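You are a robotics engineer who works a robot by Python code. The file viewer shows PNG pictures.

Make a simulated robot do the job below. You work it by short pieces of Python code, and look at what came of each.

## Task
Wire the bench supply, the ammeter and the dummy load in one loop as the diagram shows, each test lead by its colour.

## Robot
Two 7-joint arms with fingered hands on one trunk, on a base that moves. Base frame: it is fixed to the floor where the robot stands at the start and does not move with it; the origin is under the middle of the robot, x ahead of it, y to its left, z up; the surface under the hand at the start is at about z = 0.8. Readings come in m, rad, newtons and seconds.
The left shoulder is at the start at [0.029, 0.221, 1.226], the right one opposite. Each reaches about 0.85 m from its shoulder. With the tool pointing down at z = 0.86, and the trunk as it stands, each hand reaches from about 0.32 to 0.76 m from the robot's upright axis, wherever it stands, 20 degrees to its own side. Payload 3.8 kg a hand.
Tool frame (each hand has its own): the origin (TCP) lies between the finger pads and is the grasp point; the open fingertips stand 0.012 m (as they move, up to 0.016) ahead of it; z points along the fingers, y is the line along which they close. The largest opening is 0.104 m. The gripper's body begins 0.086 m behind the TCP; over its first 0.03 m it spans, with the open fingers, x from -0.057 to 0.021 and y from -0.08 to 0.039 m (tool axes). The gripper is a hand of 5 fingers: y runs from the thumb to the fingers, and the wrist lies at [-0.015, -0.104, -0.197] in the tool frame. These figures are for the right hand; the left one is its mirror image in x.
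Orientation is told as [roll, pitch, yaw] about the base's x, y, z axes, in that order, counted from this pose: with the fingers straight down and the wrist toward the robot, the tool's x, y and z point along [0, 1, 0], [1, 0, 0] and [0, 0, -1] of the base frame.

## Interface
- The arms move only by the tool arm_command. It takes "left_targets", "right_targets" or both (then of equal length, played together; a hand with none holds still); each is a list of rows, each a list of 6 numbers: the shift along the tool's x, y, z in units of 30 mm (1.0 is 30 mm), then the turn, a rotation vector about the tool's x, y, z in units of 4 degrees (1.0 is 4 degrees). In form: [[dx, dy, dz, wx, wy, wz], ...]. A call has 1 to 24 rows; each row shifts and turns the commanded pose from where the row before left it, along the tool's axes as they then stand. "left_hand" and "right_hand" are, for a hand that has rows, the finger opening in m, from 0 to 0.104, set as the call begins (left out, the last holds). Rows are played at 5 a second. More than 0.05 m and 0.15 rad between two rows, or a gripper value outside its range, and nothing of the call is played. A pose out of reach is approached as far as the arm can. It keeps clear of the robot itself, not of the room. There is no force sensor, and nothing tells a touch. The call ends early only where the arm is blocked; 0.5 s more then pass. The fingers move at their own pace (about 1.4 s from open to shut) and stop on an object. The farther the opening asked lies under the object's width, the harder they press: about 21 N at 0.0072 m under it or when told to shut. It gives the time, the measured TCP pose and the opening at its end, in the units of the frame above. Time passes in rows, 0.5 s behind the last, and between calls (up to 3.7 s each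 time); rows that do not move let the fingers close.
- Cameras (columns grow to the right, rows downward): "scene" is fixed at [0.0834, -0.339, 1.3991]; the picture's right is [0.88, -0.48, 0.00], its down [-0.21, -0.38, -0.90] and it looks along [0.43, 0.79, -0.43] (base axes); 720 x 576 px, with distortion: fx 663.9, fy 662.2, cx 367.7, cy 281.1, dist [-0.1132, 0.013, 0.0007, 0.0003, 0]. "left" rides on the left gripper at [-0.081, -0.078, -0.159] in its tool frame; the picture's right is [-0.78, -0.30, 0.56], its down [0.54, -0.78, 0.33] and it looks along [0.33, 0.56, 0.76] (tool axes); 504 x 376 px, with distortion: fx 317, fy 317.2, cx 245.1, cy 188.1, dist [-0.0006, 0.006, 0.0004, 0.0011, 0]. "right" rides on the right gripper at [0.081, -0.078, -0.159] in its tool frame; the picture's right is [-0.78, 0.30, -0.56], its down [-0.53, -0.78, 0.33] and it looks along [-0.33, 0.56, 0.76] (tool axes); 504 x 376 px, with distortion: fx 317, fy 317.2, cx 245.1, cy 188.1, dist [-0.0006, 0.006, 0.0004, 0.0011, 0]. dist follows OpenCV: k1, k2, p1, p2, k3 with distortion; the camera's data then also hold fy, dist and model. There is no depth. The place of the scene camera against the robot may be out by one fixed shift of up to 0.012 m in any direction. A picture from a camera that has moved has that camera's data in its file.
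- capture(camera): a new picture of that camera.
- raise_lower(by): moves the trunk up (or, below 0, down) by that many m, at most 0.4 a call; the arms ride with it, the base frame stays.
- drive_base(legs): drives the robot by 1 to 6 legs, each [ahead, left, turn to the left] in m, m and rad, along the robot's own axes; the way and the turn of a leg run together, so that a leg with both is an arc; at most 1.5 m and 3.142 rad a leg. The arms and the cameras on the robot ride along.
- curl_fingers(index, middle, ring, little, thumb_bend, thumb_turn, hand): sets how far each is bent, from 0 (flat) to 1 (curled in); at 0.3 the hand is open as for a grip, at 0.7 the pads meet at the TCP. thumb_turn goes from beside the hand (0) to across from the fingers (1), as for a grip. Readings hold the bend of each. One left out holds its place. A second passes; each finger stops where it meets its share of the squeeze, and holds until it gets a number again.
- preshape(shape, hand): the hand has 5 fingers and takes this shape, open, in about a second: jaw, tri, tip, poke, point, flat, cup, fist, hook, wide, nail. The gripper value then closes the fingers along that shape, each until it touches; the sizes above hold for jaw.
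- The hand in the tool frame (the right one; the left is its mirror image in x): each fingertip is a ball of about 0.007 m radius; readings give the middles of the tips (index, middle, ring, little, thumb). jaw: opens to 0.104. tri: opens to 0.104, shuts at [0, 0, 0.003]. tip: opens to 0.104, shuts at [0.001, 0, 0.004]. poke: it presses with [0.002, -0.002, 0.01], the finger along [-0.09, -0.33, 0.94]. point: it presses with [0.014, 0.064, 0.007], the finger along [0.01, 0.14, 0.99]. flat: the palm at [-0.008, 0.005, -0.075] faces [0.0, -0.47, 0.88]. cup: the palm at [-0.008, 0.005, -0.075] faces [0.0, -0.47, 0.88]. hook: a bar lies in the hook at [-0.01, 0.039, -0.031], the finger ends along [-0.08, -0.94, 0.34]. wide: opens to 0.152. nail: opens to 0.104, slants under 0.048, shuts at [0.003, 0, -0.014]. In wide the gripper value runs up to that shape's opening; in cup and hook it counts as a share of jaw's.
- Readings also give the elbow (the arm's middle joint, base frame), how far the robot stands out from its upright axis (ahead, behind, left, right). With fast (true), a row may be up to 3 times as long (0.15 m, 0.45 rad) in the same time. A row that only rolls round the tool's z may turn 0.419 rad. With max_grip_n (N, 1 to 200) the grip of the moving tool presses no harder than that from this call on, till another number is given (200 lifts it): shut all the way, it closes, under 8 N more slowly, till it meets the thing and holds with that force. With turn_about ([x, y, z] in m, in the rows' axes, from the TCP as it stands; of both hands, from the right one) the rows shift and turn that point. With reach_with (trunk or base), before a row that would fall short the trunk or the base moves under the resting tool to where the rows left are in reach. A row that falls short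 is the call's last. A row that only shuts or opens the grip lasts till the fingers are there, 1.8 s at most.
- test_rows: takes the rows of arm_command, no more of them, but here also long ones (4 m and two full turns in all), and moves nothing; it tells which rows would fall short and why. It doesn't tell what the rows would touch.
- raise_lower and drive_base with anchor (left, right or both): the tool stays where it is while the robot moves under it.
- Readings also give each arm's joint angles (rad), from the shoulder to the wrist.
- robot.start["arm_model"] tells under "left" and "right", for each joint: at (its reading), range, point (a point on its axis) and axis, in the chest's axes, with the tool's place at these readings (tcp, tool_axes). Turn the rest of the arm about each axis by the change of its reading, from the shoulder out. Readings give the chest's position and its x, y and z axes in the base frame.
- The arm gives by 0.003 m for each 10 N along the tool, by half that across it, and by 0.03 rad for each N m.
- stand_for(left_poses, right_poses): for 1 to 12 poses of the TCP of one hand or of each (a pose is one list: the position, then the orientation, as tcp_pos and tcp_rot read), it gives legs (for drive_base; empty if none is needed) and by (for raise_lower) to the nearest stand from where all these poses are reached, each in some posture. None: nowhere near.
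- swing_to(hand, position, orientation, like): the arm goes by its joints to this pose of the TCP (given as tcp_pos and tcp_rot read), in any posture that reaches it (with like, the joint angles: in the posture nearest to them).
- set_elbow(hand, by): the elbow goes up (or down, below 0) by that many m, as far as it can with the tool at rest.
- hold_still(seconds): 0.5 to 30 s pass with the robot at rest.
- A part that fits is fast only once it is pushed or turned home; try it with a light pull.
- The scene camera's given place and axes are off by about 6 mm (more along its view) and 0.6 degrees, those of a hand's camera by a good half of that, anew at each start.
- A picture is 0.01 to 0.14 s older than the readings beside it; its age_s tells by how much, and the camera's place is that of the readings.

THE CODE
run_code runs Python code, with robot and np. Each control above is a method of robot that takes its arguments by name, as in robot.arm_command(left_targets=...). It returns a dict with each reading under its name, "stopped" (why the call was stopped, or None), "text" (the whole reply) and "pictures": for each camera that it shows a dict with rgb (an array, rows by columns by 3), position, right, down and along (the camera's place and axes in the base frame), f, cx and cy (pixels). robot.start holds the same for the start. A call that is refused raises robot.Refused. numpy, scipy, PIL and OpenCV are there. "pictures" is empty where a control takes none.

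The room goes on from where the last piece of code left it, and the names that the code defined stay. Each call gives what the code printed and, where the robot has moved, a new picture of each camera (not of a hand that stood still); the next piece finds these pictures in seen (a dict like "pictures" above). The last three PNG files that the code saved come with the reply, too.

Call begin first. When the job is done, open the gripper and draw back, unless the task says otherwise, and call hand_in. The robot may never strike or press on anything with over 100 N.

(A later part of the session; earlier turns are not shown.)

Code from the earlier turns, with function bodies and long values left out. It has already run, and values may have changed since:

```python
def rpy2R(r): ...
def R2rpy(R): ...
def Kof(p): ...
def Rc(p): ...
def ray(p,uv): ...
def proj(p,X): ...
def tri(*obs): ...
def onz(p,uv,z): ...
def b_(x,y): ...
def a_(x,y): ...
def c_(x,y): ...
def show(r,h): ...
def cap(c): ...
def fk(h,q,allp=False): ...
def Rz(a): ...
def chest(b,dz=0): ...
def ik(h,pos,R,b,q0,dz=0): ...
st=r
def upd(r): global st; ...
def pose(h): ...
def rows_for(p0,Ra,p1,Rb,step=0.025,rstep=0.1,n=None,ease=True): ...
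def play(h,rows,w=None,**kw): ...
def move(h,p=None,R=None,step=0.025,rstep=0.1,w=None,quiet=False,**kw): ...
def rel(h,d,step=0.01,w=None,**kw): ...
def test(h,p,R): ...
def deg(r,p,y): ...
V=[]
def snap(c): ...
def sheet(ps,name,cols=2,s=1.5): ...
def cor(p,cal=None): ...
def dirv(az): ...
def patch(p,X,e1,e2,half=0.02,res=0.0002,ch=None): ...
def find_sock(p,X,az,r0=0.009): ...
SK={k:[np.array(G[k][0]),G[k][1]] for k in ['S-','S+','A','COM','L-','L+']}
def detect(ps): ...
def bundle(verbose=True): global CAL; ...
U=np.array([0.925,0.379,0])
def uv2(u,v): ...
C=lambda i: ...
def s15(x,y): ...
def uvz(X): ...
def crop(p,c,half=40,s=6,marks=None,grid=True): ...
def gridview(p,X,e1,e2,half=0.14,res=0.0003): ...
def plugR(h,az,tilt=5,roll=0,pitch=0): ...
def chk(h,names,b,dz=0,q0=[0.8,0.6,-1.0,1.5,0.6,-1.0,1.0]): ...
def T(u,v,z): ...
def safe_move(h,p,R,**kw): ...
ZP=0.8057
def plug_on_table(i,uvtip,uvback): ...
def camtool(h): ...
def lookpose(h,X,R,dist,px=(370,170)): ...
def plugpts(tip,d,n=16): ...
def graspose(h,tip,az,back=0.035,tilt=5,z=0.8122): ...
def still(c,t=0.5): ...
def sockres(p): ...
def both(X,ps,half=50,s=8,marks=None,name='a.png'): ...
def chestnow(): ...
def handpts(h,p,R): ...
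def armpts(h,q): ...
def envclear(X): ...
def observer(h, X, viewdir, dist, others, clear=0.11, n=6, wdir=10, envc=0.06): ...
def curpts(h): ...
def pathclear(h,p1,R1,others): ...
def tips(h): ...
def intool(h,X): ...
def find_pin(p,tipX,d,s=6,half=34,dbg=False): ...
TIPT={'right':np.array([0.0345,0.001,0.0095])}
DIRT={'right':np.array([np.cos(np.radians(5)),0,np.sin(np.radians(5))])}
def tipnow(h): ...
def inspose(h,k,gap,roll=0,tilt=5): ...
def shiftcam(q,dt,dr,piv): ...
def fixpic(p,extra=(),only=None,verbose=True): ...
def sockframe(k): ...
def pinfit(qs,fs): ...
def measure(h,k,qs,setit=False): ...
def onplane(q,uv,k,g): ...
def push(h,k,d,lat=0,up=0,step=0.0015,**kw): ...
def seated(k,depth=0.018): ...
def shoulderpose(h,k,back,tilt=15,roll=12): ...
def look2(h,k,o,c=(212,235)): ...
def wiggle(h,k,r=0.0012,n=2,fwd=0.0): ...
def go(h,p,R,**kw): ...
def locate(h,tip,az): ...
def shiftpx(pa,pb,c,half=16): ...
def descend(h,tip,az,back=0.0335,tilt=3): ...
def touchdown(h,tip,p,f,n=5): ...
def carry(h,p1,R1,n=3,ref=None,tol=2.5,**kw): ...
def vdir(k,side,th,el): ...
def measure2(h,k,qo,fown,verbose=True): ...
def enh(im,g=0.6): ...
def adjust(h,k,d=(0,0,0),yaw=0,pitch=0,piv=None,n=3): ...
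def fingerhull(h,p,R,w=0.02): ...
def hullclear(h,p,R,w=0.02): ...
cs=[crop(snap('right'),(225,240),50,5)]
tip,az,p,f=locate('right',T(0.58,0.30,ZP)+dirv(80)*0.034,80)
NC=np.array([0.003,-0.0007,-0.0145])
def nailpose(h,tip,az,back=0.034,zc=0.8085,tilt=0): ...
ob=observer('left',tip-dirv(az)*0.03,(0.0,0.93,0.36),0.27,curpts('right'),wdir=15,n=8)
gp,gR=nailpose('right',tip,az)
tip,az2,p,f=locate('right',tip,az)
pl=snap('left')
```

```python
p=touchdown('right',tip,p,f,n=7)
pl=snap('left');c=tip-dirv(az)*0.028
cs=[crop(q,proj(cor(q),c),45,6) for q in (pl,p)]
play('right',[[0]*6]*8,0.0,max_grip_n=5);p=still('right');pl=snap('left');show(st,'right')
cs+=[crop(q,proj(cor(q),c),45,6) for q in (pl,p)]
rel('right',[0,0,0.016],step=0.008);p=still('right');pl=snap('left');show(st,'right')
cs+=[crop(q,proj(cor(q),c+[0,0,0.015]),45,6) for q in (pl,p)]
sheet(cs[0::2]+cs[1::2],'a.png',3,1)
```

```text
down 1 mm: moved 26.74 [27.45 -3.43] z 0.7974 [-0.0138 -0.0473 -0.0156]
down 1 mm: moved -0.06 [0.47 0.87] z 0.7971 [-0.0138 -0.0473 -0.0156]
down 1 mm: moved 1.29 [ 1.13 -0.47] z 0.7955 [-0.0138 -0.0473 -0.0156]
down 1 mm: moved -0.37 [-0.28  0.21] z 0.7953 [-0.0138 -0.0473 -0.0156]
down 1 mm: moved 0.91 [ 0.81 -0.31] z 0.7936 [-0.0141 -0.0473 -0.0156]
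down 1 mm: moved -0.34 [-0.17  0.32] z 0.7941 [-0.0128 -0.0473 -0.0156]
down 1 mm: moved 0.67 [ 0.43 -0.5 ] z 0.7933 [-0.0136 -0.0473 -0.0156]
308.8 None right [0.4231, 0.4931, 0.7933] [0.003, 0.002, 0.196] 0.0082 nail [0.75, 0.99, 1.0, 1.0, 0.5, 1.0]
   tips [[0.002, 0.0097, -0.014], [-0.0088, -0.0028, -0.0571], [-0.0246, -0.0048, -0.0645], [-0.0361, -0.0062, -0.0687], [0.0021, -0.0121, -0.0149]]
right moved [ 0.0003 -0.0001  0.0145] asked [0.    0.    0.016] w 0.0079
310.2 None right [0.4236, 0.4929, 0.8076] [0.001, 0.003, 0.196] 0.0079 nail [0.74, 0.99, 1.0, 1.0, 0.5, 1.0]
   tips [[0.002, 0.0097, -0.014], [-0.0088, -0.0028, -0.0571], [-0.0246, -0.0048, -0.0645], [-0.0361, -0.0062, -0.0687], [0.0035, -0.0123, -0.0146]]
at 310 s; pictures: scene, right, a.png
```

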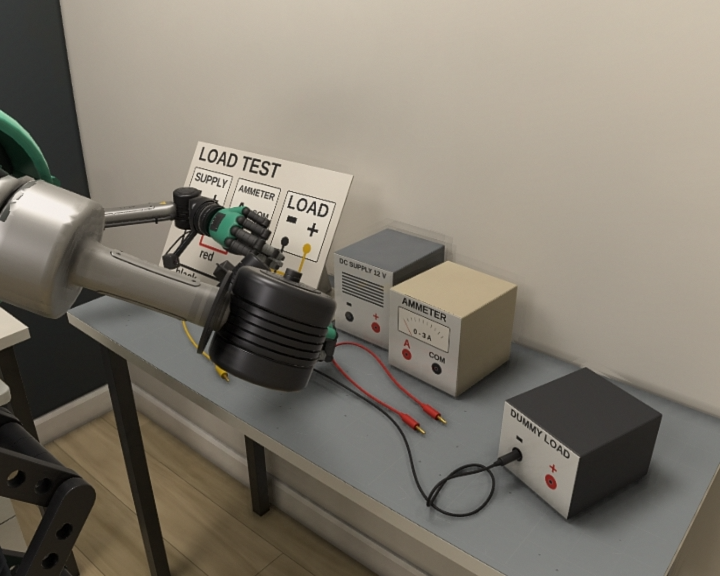

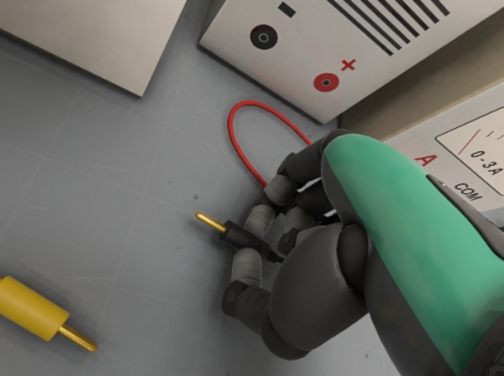

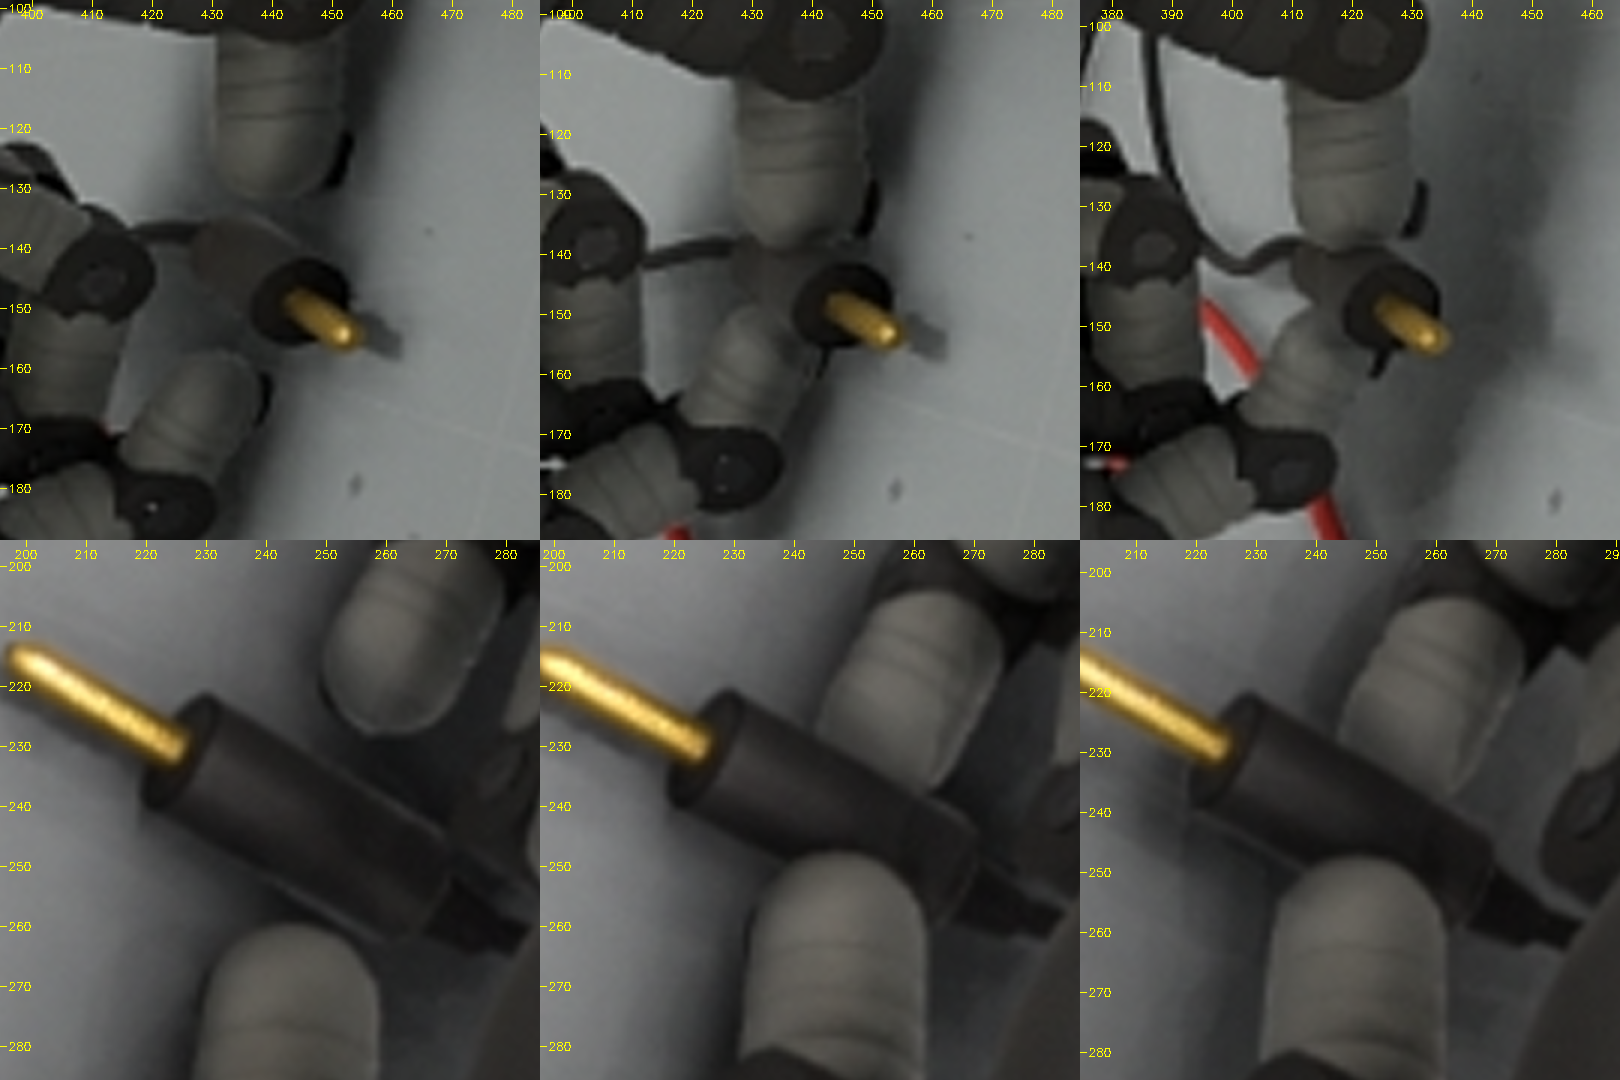

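```python
TIPT['right']=np.array([0.0365,0.0005,-0.0125]);DIRT['right']=np.array([1.,0,0])
def pinrep(h):
    p=snap(h);f=find_pin(p,*tipnow(h));print('t',st['time'],'w',st[h+'_width'],None if f is None else (f['tip'].round(2),f['base'].round(2),round(np.degrees(np.arctan2(-f['ax'][1],-f['ax'][0])),1)));return p,f
pinrep('right')
for i in range(3): upd(robot.hold_still(seconds=8));p,f=pinrep('right')
cs=[crop(p,(235,235),50,6)]
go('left',T(0.50,0.58,0.98),ob['R'],step=0.02)
for a in (75,50,22.4):
    move('right',None,plugR('right',a,0,0),rstep=0.07,quiet=True);p,f=pinrep('right')
    if f is None: break
cs+=[crop(p,(235,235),50,6)]
upd(robot.hold_still(seconds=10));p,f=pinrep('right');cs+=[crop(p,(235,235),50,6)]
sheet(cs,'a.png',3,1)
```

```text
t 310.2 w 0.0079 (array([196.02, 213.39]), array([225.51, 230.34]), np.float64(29.9))
t 318.2 w 0.0071 (array([193.91, 218.07]), array([224.19, 232.87]), np.float64(26.1))
t 326.2 w 0.0076 (array([195.75, 214.95]), array([225.39, 231.68]), np.float64(29.4))
t 334.2 w 0.0076 (array([195.73, 214.96]), array([225.4 , 231.68]), np.float64(29.4))
clear (np.float64(0.073), np.float64(0.096))
left at [0.2422 0.7267 0.98  ] [  58.6  -28.6 -111. ] err 0.0008 0.005 w 0.0302 q [0.321, 0.946, -0.466, 1.773, -0.7, 1.148, 0.742]
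t 338.6 w 0.0077 (array([195.55, 215.52]), array([225.44, 231.96]), np.float64(28.8))
t 340.4 w 0.0077 (array([195.37, 215.68]), array([225.39, 231.88]), np.float64(28.4))
t 342.2 w 0.0077 (array([194.87, 216.7 ]), array([225.46, 232.47]), np.float64(27.3))
t 352.2 w 0.0077 (array([194.86, 216.69]), array([225.35, 232.36]), np.float64(27.2))
at 352 s; pictures: scene, right, left, a.png
```

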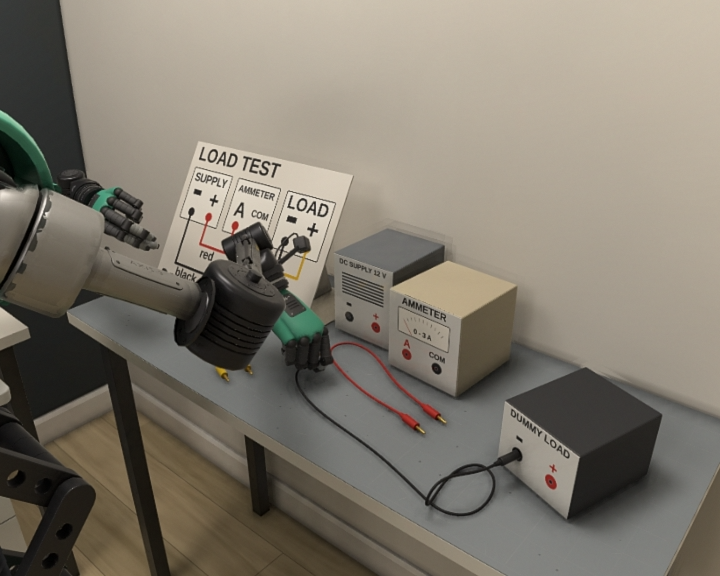

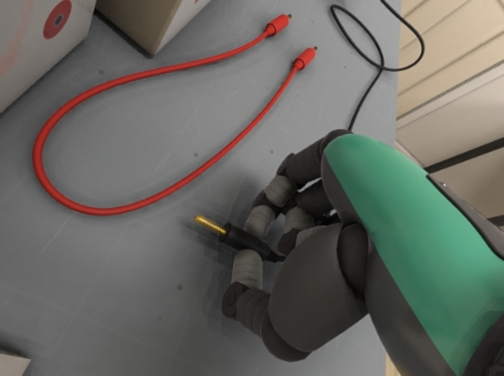

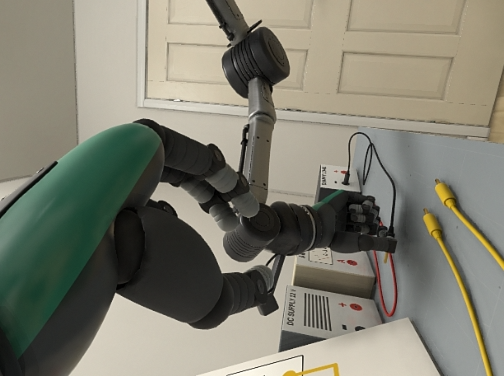

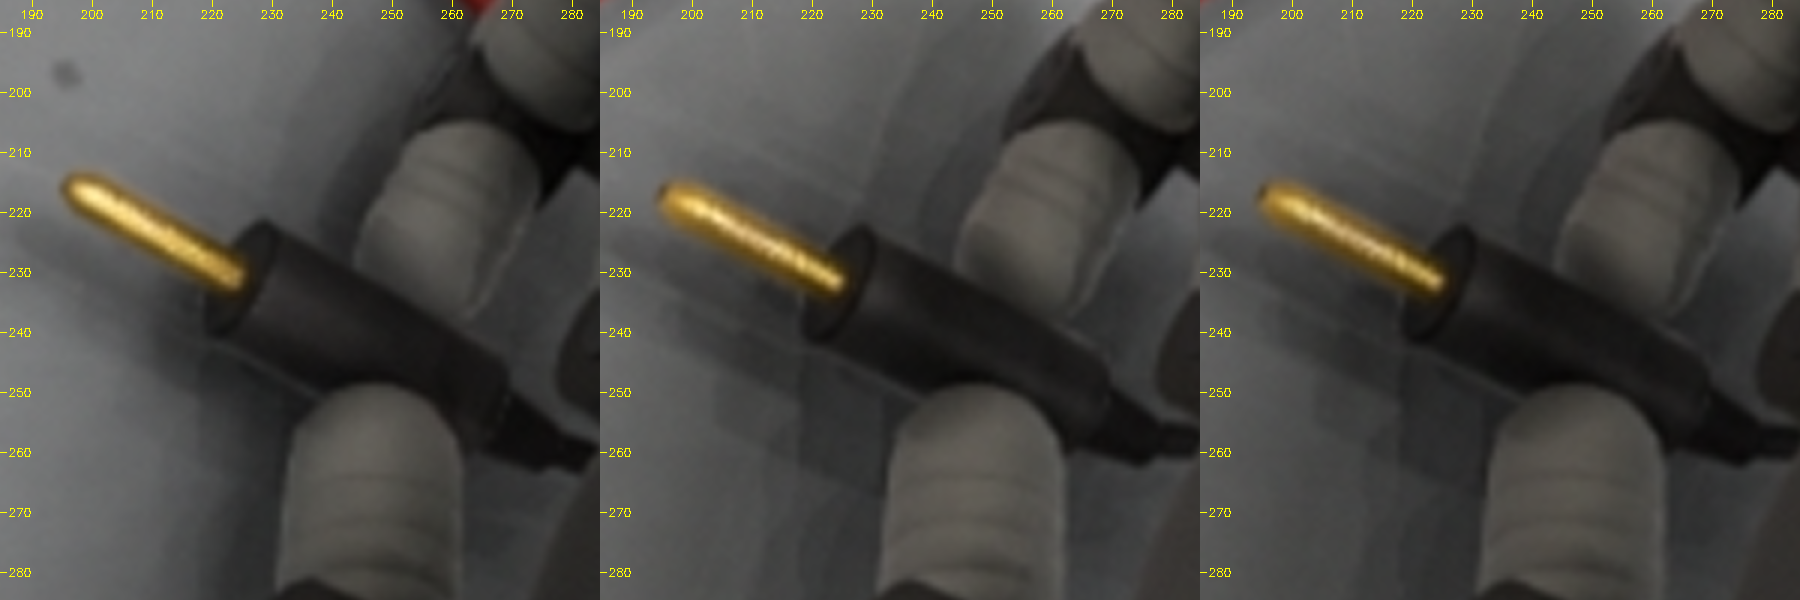

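```python
out=[]
for k,i in (('S-',5),('S-',25),('A',7),('A',25)):
    S,F=sockframe(k);out.append(patch(fixpic(V[i],verbose=False),S-F[1]*0.03+[0,0,0.04],-F[1],-F[2],0.085,0.00025))
sheet(out,'a.png',2,1)
def nailhull(h,p,R):
    m=1 if h=='right' else -1
    L=np.array([[0.003,0.010,-0.014,0.007],[0.004,0.026,-0.022,0.009],[0.007,0.042,-0.04,0.010],[0.010,0.03,-0.08,0.012],[-0.01,0.03,-0.03,0.010],[-0.028,0.036,-0.036,0.01],[-0.045,0.036,-0.046,0.01],
       [0.003,-0.012,-0.015,0.008],[0.0,-0.023,-0.015,0.008],[-0.003,-0.034,-0.016,0.0095],[-0.001,-0.038,-0.035,0.009],[0.002,-0.04,-0.052,0.011],[0.006,-0.032,-0.085,0.017],[-0.015,-0.05,-0.135,0.035],[0.088,-0.087,-0.178,0.022],[0.05,-0.08,-0.168,0.008]])
    L[:,0]*=m;return p+L[:,:3]@R.T,L[:,3]
def sight(X,vd,P,r_):
    d=T(*vd);d/=np.linalg.norm(d);w=P-X;t=np.maximum(w@d,0);return (np.linalg.norm(w-t[:,None]*d,axis=1)-r_).min()
DIRT['right']=np.array([1.,0,0])
p1,R1=inspose('right','S-',0.002,roll=24,tilt=0);P,r_=nailhull('right',p1,R1)
for el in (0,10,20,30,40): print(el,[round(sight(SK['S-'][0],vdir('S-',1,th,el),P,r_)*1000) for th in (30,40,45,50,55,60,65)])
fh=fingerhull;fingerhull=lambda h,p,R,w=0:nailhull(h,p,R)
for g in (0.002,-0.012): print(hullclear('right',*inspose('right','S-',g,roll=24,tilt=0))[0])
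print(test('right',p1,R1)[:200])
```

```text
0 [3, 7, 9, 12, 15, 18, 21]
10 [-4, -1, 2, 5, 9, 13, 17]
20 [-4, -6, -1, 3, 7, 11, 15]
30 [-1, 1, 4, 6, 10, 13, 16]
40 [-5, -3, 1, 5, 8, 12, 16]
[28. 25. 22. 17. 38. 56. 73. 27. 28. 18. 24. 26. 15. 22. 23. 52.]
[14. 11.  8.  3. 24. 42. 59. 13. 16. 17. 16. 11.  1. 10. 22. 45.]
every row is in reach
right fingertips at the last pose, as now bent (base frame): [[0.51, 0.55, 0.839], [0.501, 0.539, 0.883], [0.486, 0.532, 0.89], [0.477, 0.526, 0.895], [0.501, 0.567, 0.849]]
at 352 s; pictures: scene, a.png
```

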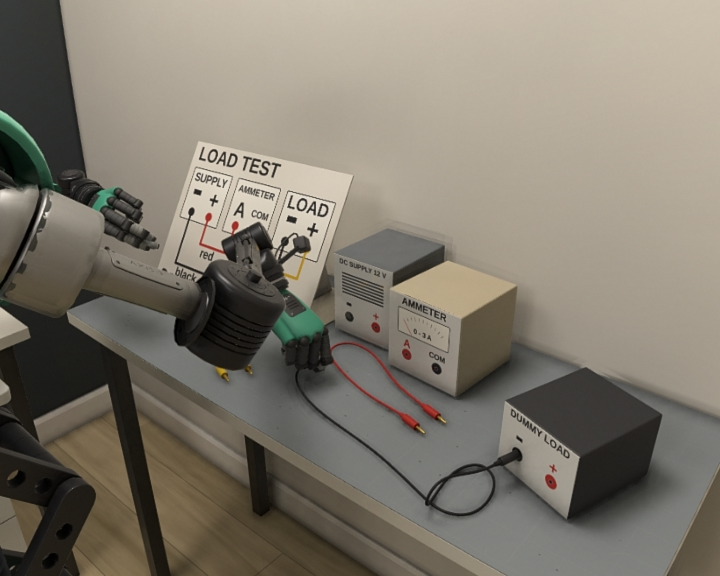

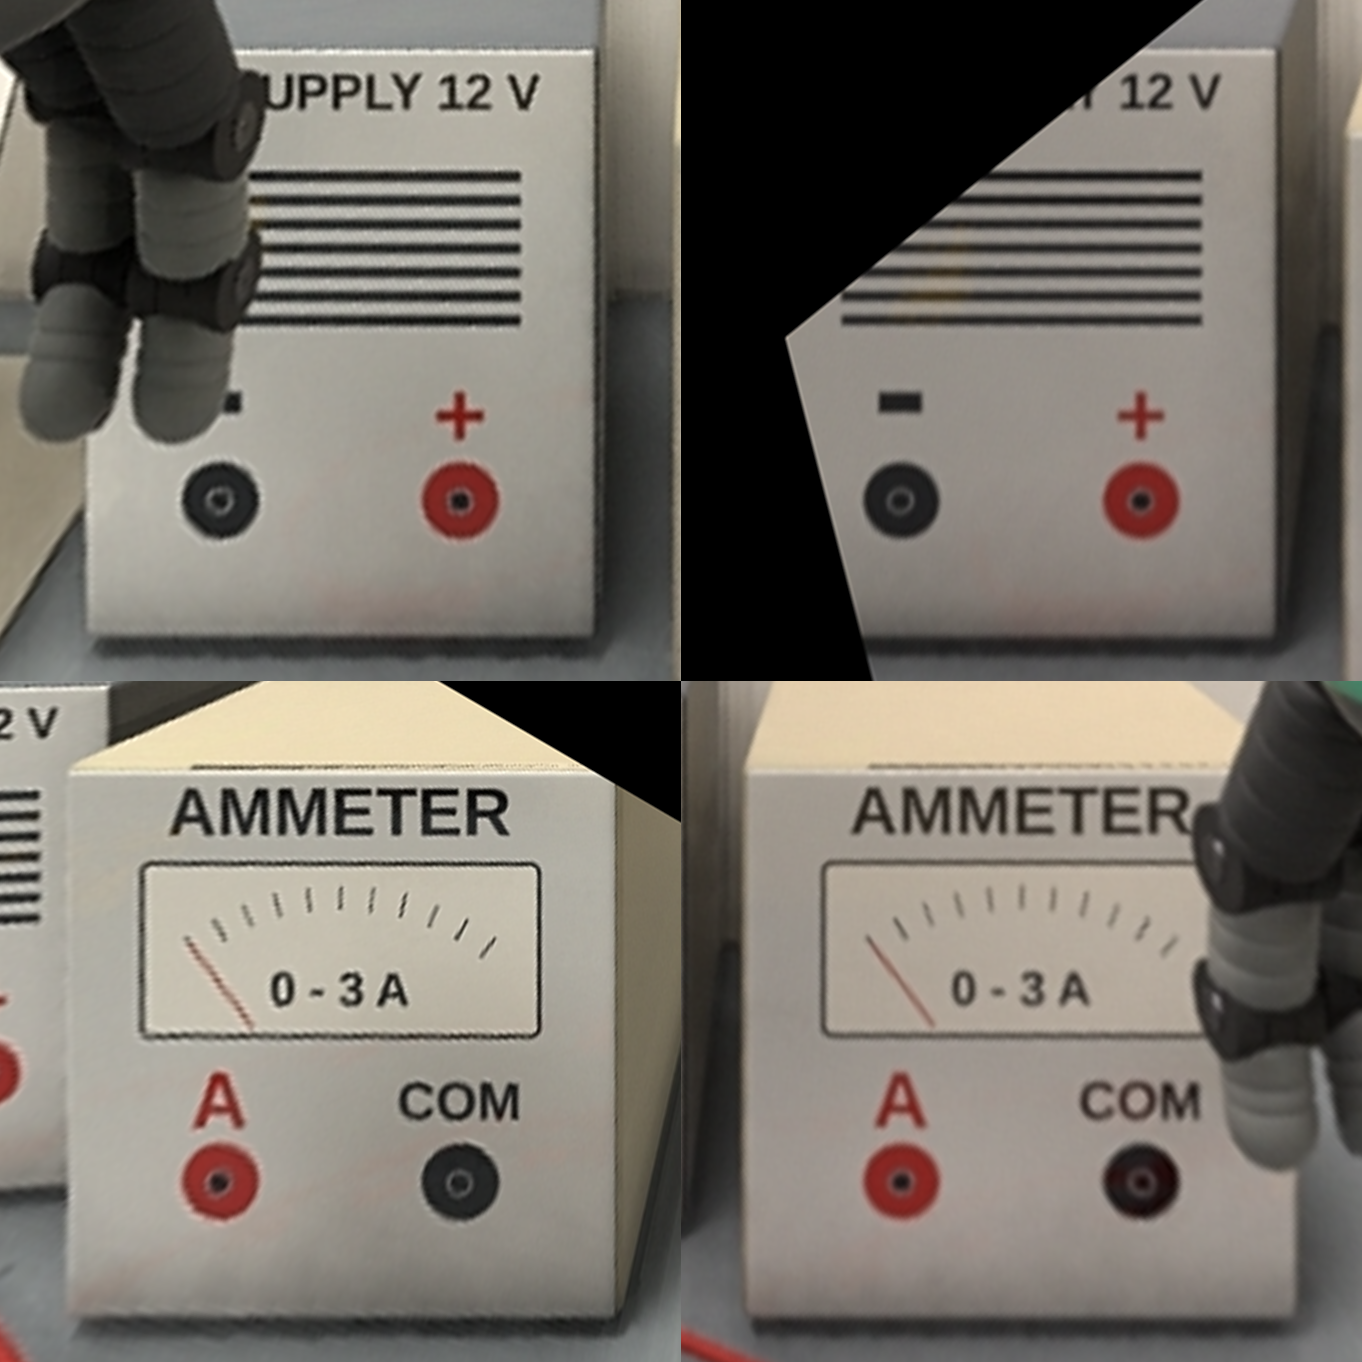

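```python
ref=f['tip']
pm,Rm=inspose('right','S-',0.045,roll=24,tilt=0)
ok=carry('right',pose('right')[0]+[0,0,0.03],pose('right')[1],1,ref,tol=5) and carry('right',pm,Rm,3,ref,tol=5)
q,e,mg,P=ik('right',p1,R1,st['robot x, y, heading'],np.array(st['right_joint angles']));oth=np.vstack([armpts('right',q)[2],curpts('right')])
ob=observer('left',SK['S-'][0]-dirv(22)*0.015,vdir('S-',1,53,27),0.30,oth,wdir=25,n=10,envc=0.06)
print(test('left',ob['p'],ob['R'])[:300],pathclear('left',ob['p'],ob['R'],oth))
```

```text
leg 1 [0.579 0.295 0.838] w 0.0077 (array([194.7, 216.8]), array([-0.89, -0.45]))
  leg 1 [0.597 0.307 0.833] w 0.0077 (array([194.1, 217.5]), array([-0.9 , -0.45]))
  leg 2 [0.615 0.317 0.833] w 0.0077 (array([193.5, 218.2]), array([-0.9 , -0.43]))
  leg 3 [0.634 0.33  0.828] w 0.0077 (array([192.8, 219.3]), array([-0.91, -0.41]))
cost 0.58 tcp [0.683 0.445 0.99 ] rpy [ 20. -57. -54.] cam [0.524 0.554 0.985] D 0.325 px [451. 300.] env 0.060 oth 0.110 dir [-0.54  0.71  0.45] q [ 0.72  0.46 -0.78  1.35 -0.68  0.51  1.26]
every row is in reach
left fingertips at the last pose, as now bent (base frame): [[0.469, 0.653, 1.007], [0.48, 0.667, 1.01], [0.436, 0.718, 1.019], [0.437, 0.73, 1.024], [0.459, 0.68, 0.971]] (np.float64(0.06), np.float64(0.11))
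at 357 s; pictures: scene, right
```

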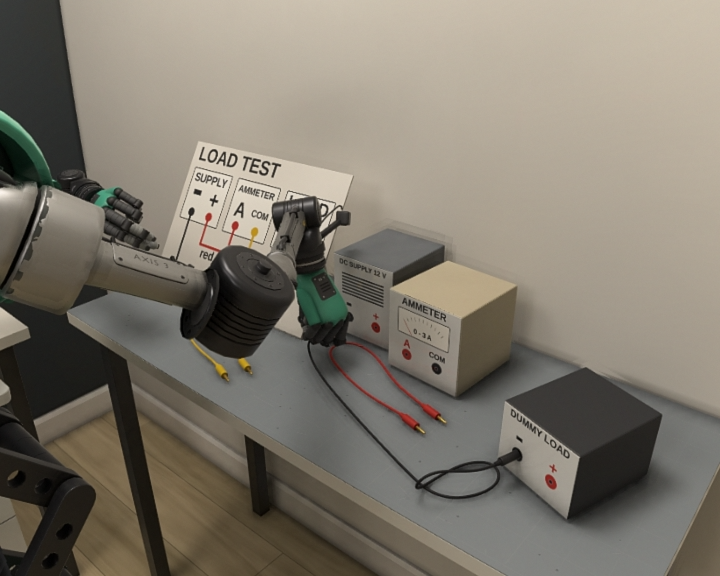

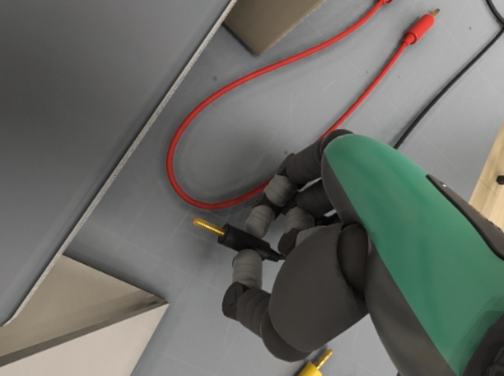

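```python
lp=ob['p']+T(-0.012,0.016,0)
go('left',lp+T(-0.05,0.04,0),ob['R'],step=0.02) and go('left',lp,ob['R'],step=0.012)
pl=still('left');pr=snap('right');ql=fixpic(pl);S,F=sockframe('S-')
fown=find_pin(pr,*tipnow('right'));print(fown)
o,dd,f=measure2('right','S-',ql,fown)
cornL=S+F[1]*0.0336+F[2]*0.113;cornR=S-F[1]*0.0936+F[2]*0.113;qr=cor(pr);print(proj(qr,cornL),proj(qr,cornR))
sheet([crop(pl,proj(ql,S-F[0]*0.03),45,8,[proj(ql,S),f['tip'],f['mid']]),crop(pr,(30,315),30,12,[proj(qr,cornL)])],'a.png',2,1)
```

```text
clear (np.float64(0.114), np.float64(0.167))
left at [0.3866 0.699  0.9918] [ 19.9 -56.8 -53.6] err 0.0023 0.003 w 0.0302 q [0.497, 0.681, -0.66, 1.658, -0.658, 0.497, 1.29]
clear (np.float64(0.07), np.float64(0.126))
left at [0.4451 0.682  0.9905] [ 20.2 -56.8 -53.7] err 0.0015 0.004 w 0.0302 q [0.654, 0.503, -0.724, 1.428, -0.726, 0.522, 1.304]
fix left 2 [ 0.4  0.2  0.5  0.1 -0.3  0.1] res 0.2
{'tip': array([192.4007, 219.8591]), 'base': array([223.7444, 233.8196]), 'mid': array([207.9399, 226.7803]), 'ax': array([-0.9135, -0.4069]), 'w': np.float64(7.316053509695362)}
tip mm (fwd,left,up) [-44.39   6.97   1.53] dir yaw 6.6 pitch 3.1 ray miss [0.4 0.4] tool [ 0.0365 -0.0058 -0.012 ]
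[ -6.0522 318.9421] [ 399.2223 -264.2556]
at 362 s; pictures: scene, left, a.png
```

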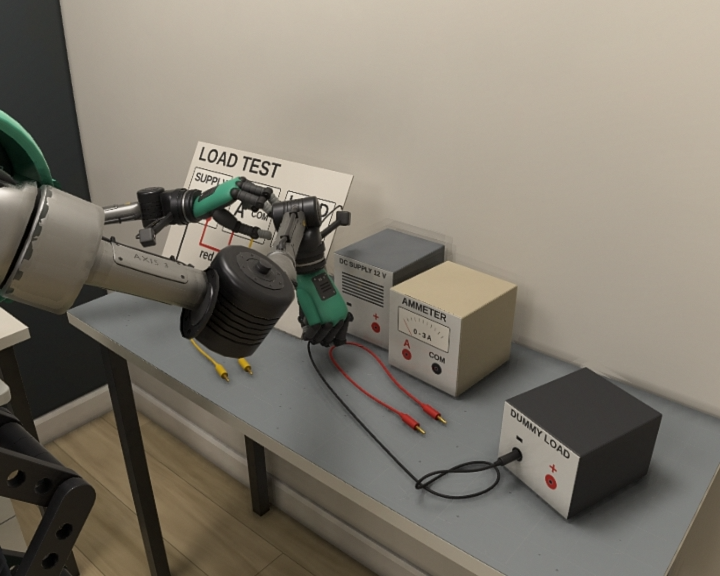

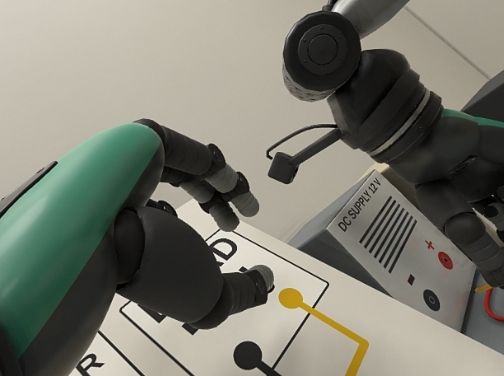

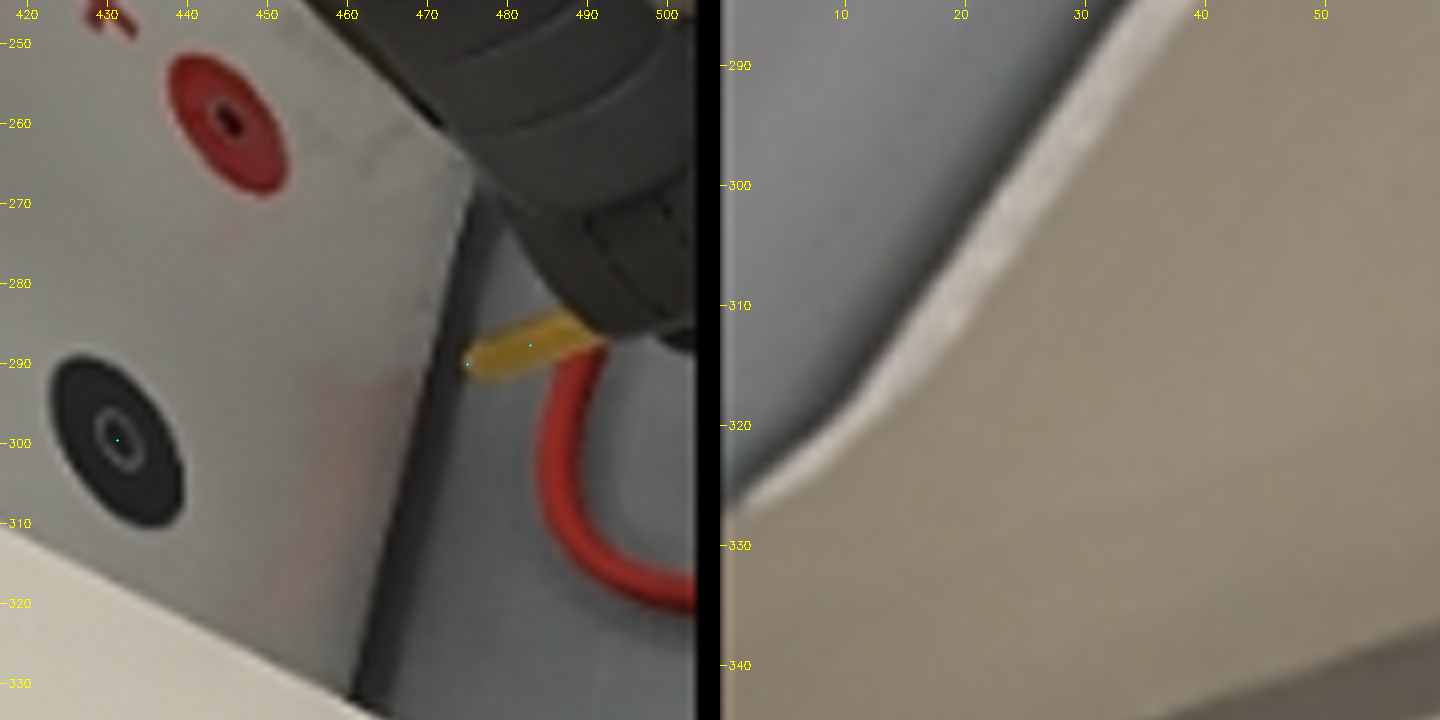

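```python
def settip(h,k,o,dd):
    S,F=sockframe(k);TIPT[h]=intool(h,S+F.T@o);DIRT[h]=pose(h)[1].T@(F.T@dd)
settip('right','S-',o,dd)
adjust('right','S-',(-0.028-o[0],-o[1],-o[2]),yaw=-7.5,pitch=-0.5,n=5)
pl=still('left');pr=snap('right');ql=fixpic(pl)
fown=find_pin(pr,*tipnow('right'));print(fown)
o,dd,f=measure2('right','S-',ql,fown);qr=cor(pr);print(proj(qr,cornL))
sheet([crop(pl,proj(ql,S-F[0]*0.02),40,9,[proj(ql,S),f['tip'],f['mid']]),crop(pr,proj(qr,cornL),30,12,[proj(qr,cornL)])],'a.png',2,1)
```

```text
fix left 1 [ 0.4  0.2  0.5 -0.1 -0.3  0.2] res 0.1
{'tip': array([209.2206, 228.1768]), 'base': array([222.9414, 233.7704]), 'mid': array([215.9622, 230.9252]), 'ax': array([-0.926 , -0.3775]), 'w': np.float64(6.8047776789073)}
tip mm (fwd,left,up) [-34.25   2.86   2.91] dir yaw 0.2 pitch 46.5 ray miss [3.14 3.14] tool [ 0.0315 -0.009  -0.0137]
[117.8485 441.988 ]
at 364 s; pictures: scene, right, a.png
```

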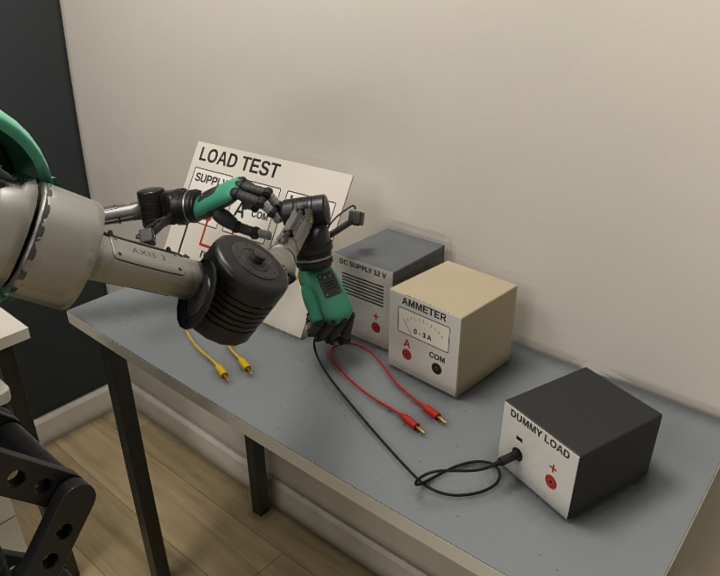

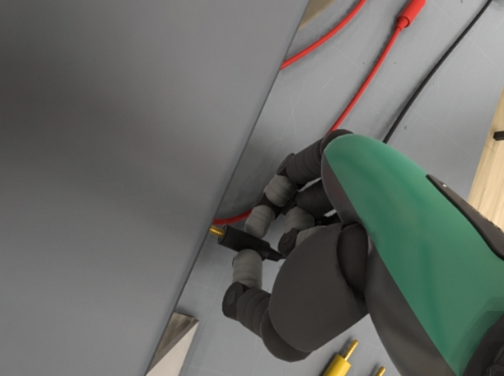

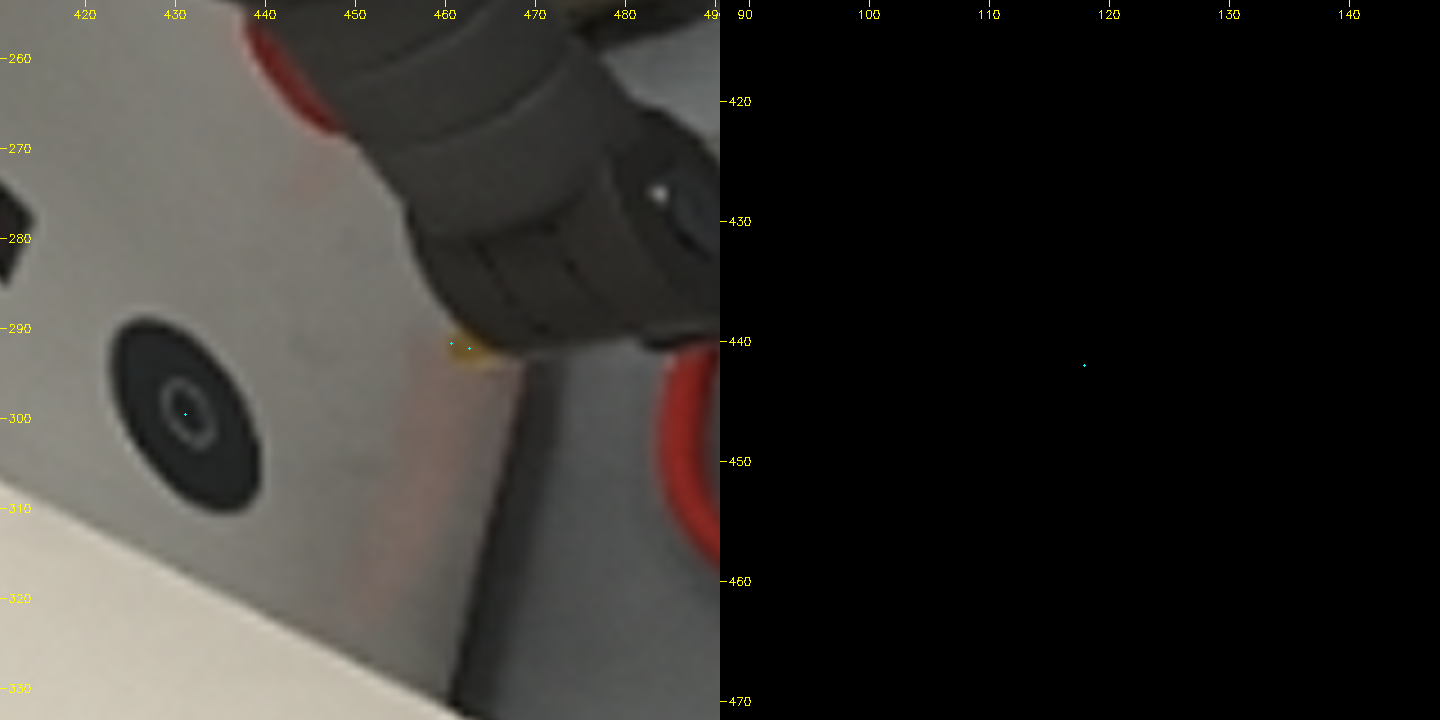

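```python
P,r_=nailhull('right',*pose('right'));t,_=tipnow('right')
print(round(sight(t,uvz(ql['position']-t),P,r_)*1000))
for el in (0,5,10,15): print(el,[round(sight(t,vdir('S-',1,th,el),P,r_)*1000) for th in (35,40,45,50,55)])
oth=np.vstack([curpts('right'),curpts('right')+U*0.03])
ob=observer('left',S-F[0]*0.01,vdir('S-',1,48,6),0.28,oth,wdir=30,n=12,envc=0.055)
print(test('left',ob['p'],ob['R'])[:300],pathclear('left',ob['p'],ob['R'],oth))
```

```text
4
0 [3, 4, 7, 8, 11]
5 [0, 2, 3, 5, 8]
10 [-3, -2, -1, 2, 5]
15 [-5, -6, -4, 0, 4]
cost 0.05 tcp [0.664 0.439 0.949] rpy [ 74. -41. -87.] cam [0.515 0.533 0.87 ] D 0.285 px [450. 195.] env 0.055 oth 0.110 dir [-0.67  0.74  0.1 ] q [ 0.44  0.3  -0.57  1.38 -0.68  0.59  0.34]
every row is in reach
left fingertips at the last pose, as now bent (base frame): [[0.451, 0.635, 0.956], [0.456, 0.647, 0.969], [0.401, 0.687, 0.974], [0.397, 0.695, 0.983], [0.451, 0.675, 0.934]] (np.float64(0.055), np.float64(0.11))
at 364 s; pictures: scene
```

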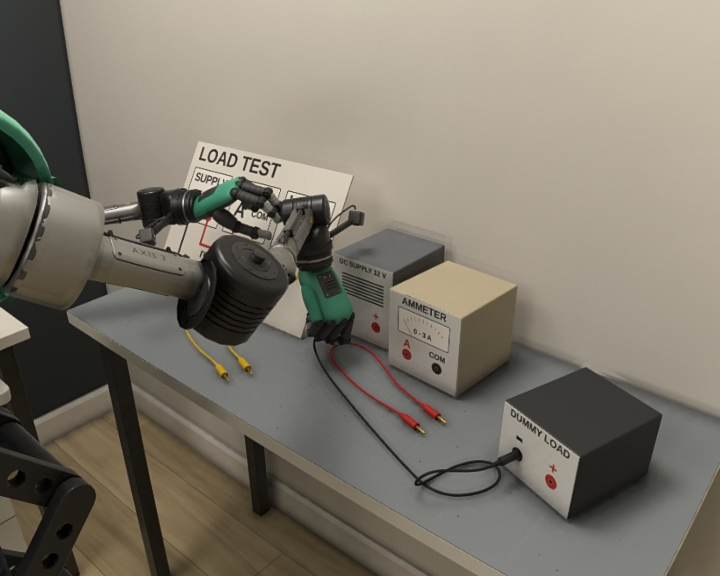

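```python
lp=ob['p']+T(-0.008,0.018,-0.012)
go('left',lp+T(-0.03,0.02,0.015),ob['R'],step=0.02) and go('left',lp,ob['R'],step=0.012)
pl=still('left');pr=snap('right');ql=fixpic(pl);print(uvz(ql['position']))
fb=find_pin(pr,*tipnow('right'));print(fb)
fown=dict(fb);fown['tip']=fb['base']+fb['ax']*34.3
o,dd,f=measure2('right','S-',ql,fown)
sheet([crop(pl,proj(ql,S-F[0]*0.02),40,9,[proj(ql,S),f['tip'],f['mid']]),crop(pr,(225,235),45,8,[fown['tip']])],'a.png',2,1)
```

```text
clear (np.float64(0.069), np.float64(0.136))
left at [0.3995 0.6778 0.9513] [ 74.1 -40.9 -87.2] err 0.0013 0.006 w 0.0302 q [0.257, 0.349, -0.431, 1.566, -0.815, 0.635, 0.445]
clear (np.float64(0.054), np.float64(0.127))
left at [0.4345 0.6734 0.9371] [ 73.4 -40.9 -86.8] err 0.0021 0.004 w 0.0302 q [0.36, 0.265, -0.456, 1.386, -0.815, 0.672, 0.401]
[0.5105 0.5506 0.859 ]
{'tip': array([209.1059, 228.6137]), 'base': array([222.6921, 233.9815]), 'mid': array([215.7284, 231.2302]), 'ax': array([-0.93  , -0.3675]), 'w': np.float64(6.762485767561044)}
tip mm (fwd,left,up) [-27.7    1.52  -3.47] dir yaw 1.4 pitch -3.0 ray miss [0.27 0.27] tool [ 0.0382 -0.006  -0.0081]
at 368 s; pictures: scene, left, a.png
```

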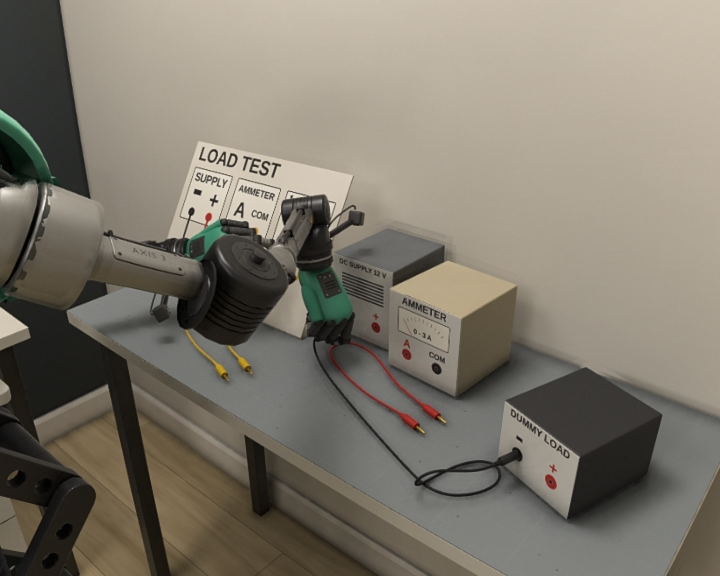

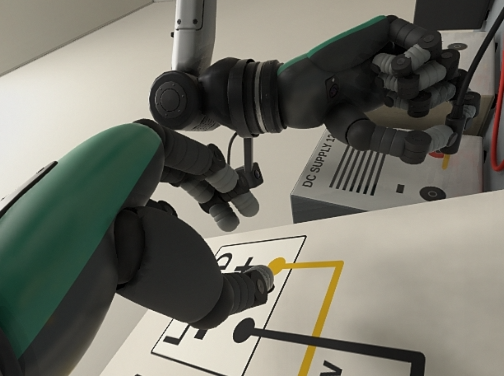

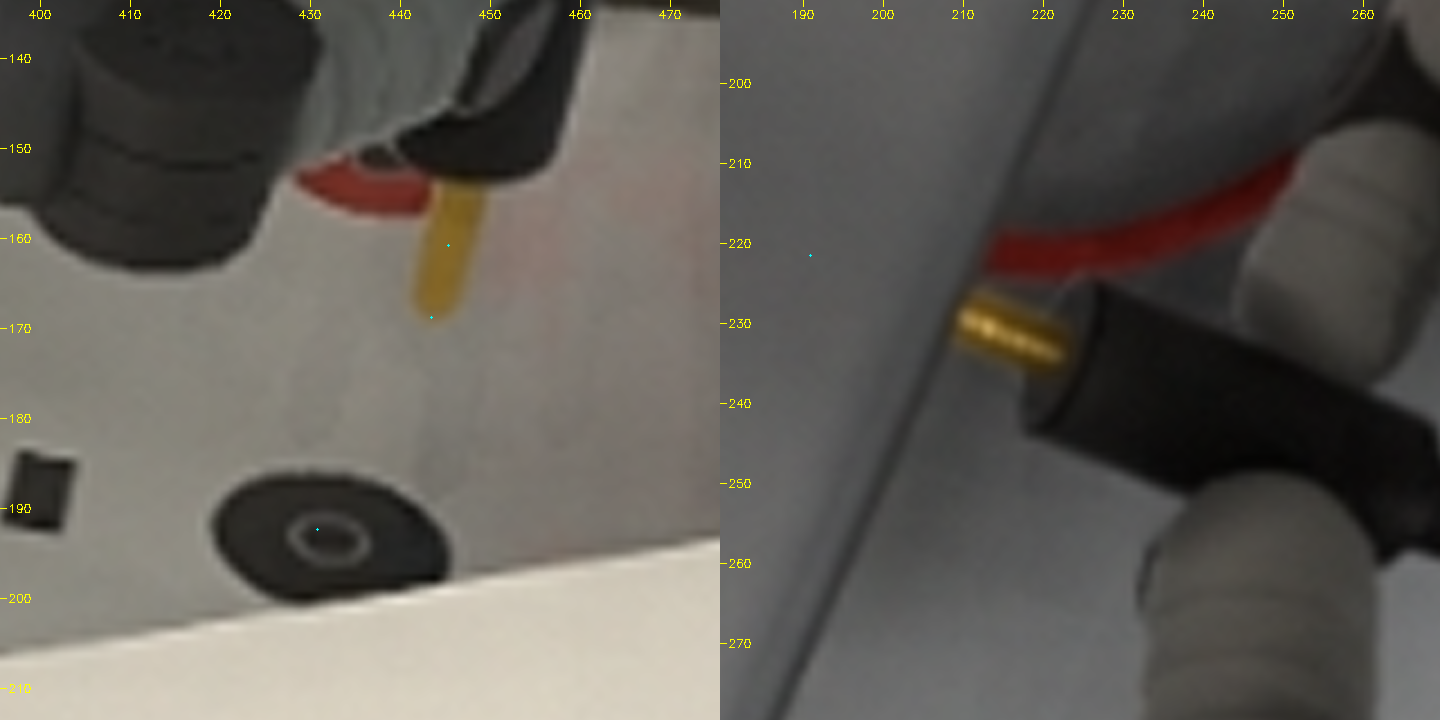

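```python
sockpx=np.array([432.1,193.3]);plref=pl
def fixman(p,k):
    s=shiftpx(plref,p,sockpx+[-25,-3],10);return fixpic(p,extra=[(SK[k][0],sockpx+s)],only=[],verbose=False),s
ql,s=fixman(pl,'S-');o,dd,f=measure2('right','S-',ql,fown);settip('right','S-',o,dd)
qr=cor(pr)
def edgegap(qr,k,pxs,top): 
    S,F=sockframe(k);return [(F@(onz(qr,uv,S[2]+top)-S)*1000).round(1) for uv in pxs]
print(edgegap(qr,'S-',[(224.5,190),(187.3,279)],0.113))
adjust('right','S-',(-0.010-o[0],-o[1],-o[2]),yaw=-1.5,pitch=3,n=6)
pl=still('left');pr=snap('right');ql,s=fixman(pl,'S-');print(s)
o,dd,f=measure2('right','S-',ql,fown);show(st,'right')
sheet([crop(pl,proj(ql,S-F[0]*0.012),30,12,[proj(ql,S),f['tip'],f['mid']]),crop(pr,(250,240),45,8)],'a.png',2,1)
```

```text
tip mm (fwd,left,up) [-27.77   1.26  -2.5 ] dir yaw 1.4 pitch -3.0 ray miss [0.13 0.13] tool [ 0.0381 -0.0062 -0.0091]
[array([  0.5,  -6.5, 113. ]), array([  0.2,   8.8, 113. ])]
[-0.0858  0.3737]
tip mm (fwd,left,up) [-10.15   0.68  -0.81] dir yaw -0.0 pitch -0.8 ray miss [0.06 0.06] tool [ 0.0379 -0.0068 -0.0079]
370.2 None right [0.494, 0.5558, 0.8277] [0.045, 0.426, -1.318] 0.0077 nail [0.75, 0.99, 1.0, 1.0, 0.5, 1.0]
   tips [[0.0029, 0.0086, -0.0136], [-0.0088, -0.0028, -0.0571], [-0.0246, -0.0048, -0.0645], [-0.0361, -0.0062, -0.0687], [0.0014, -0.0125, -0.0151]]
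at 370 s; pictures: scene, right, a.png
```

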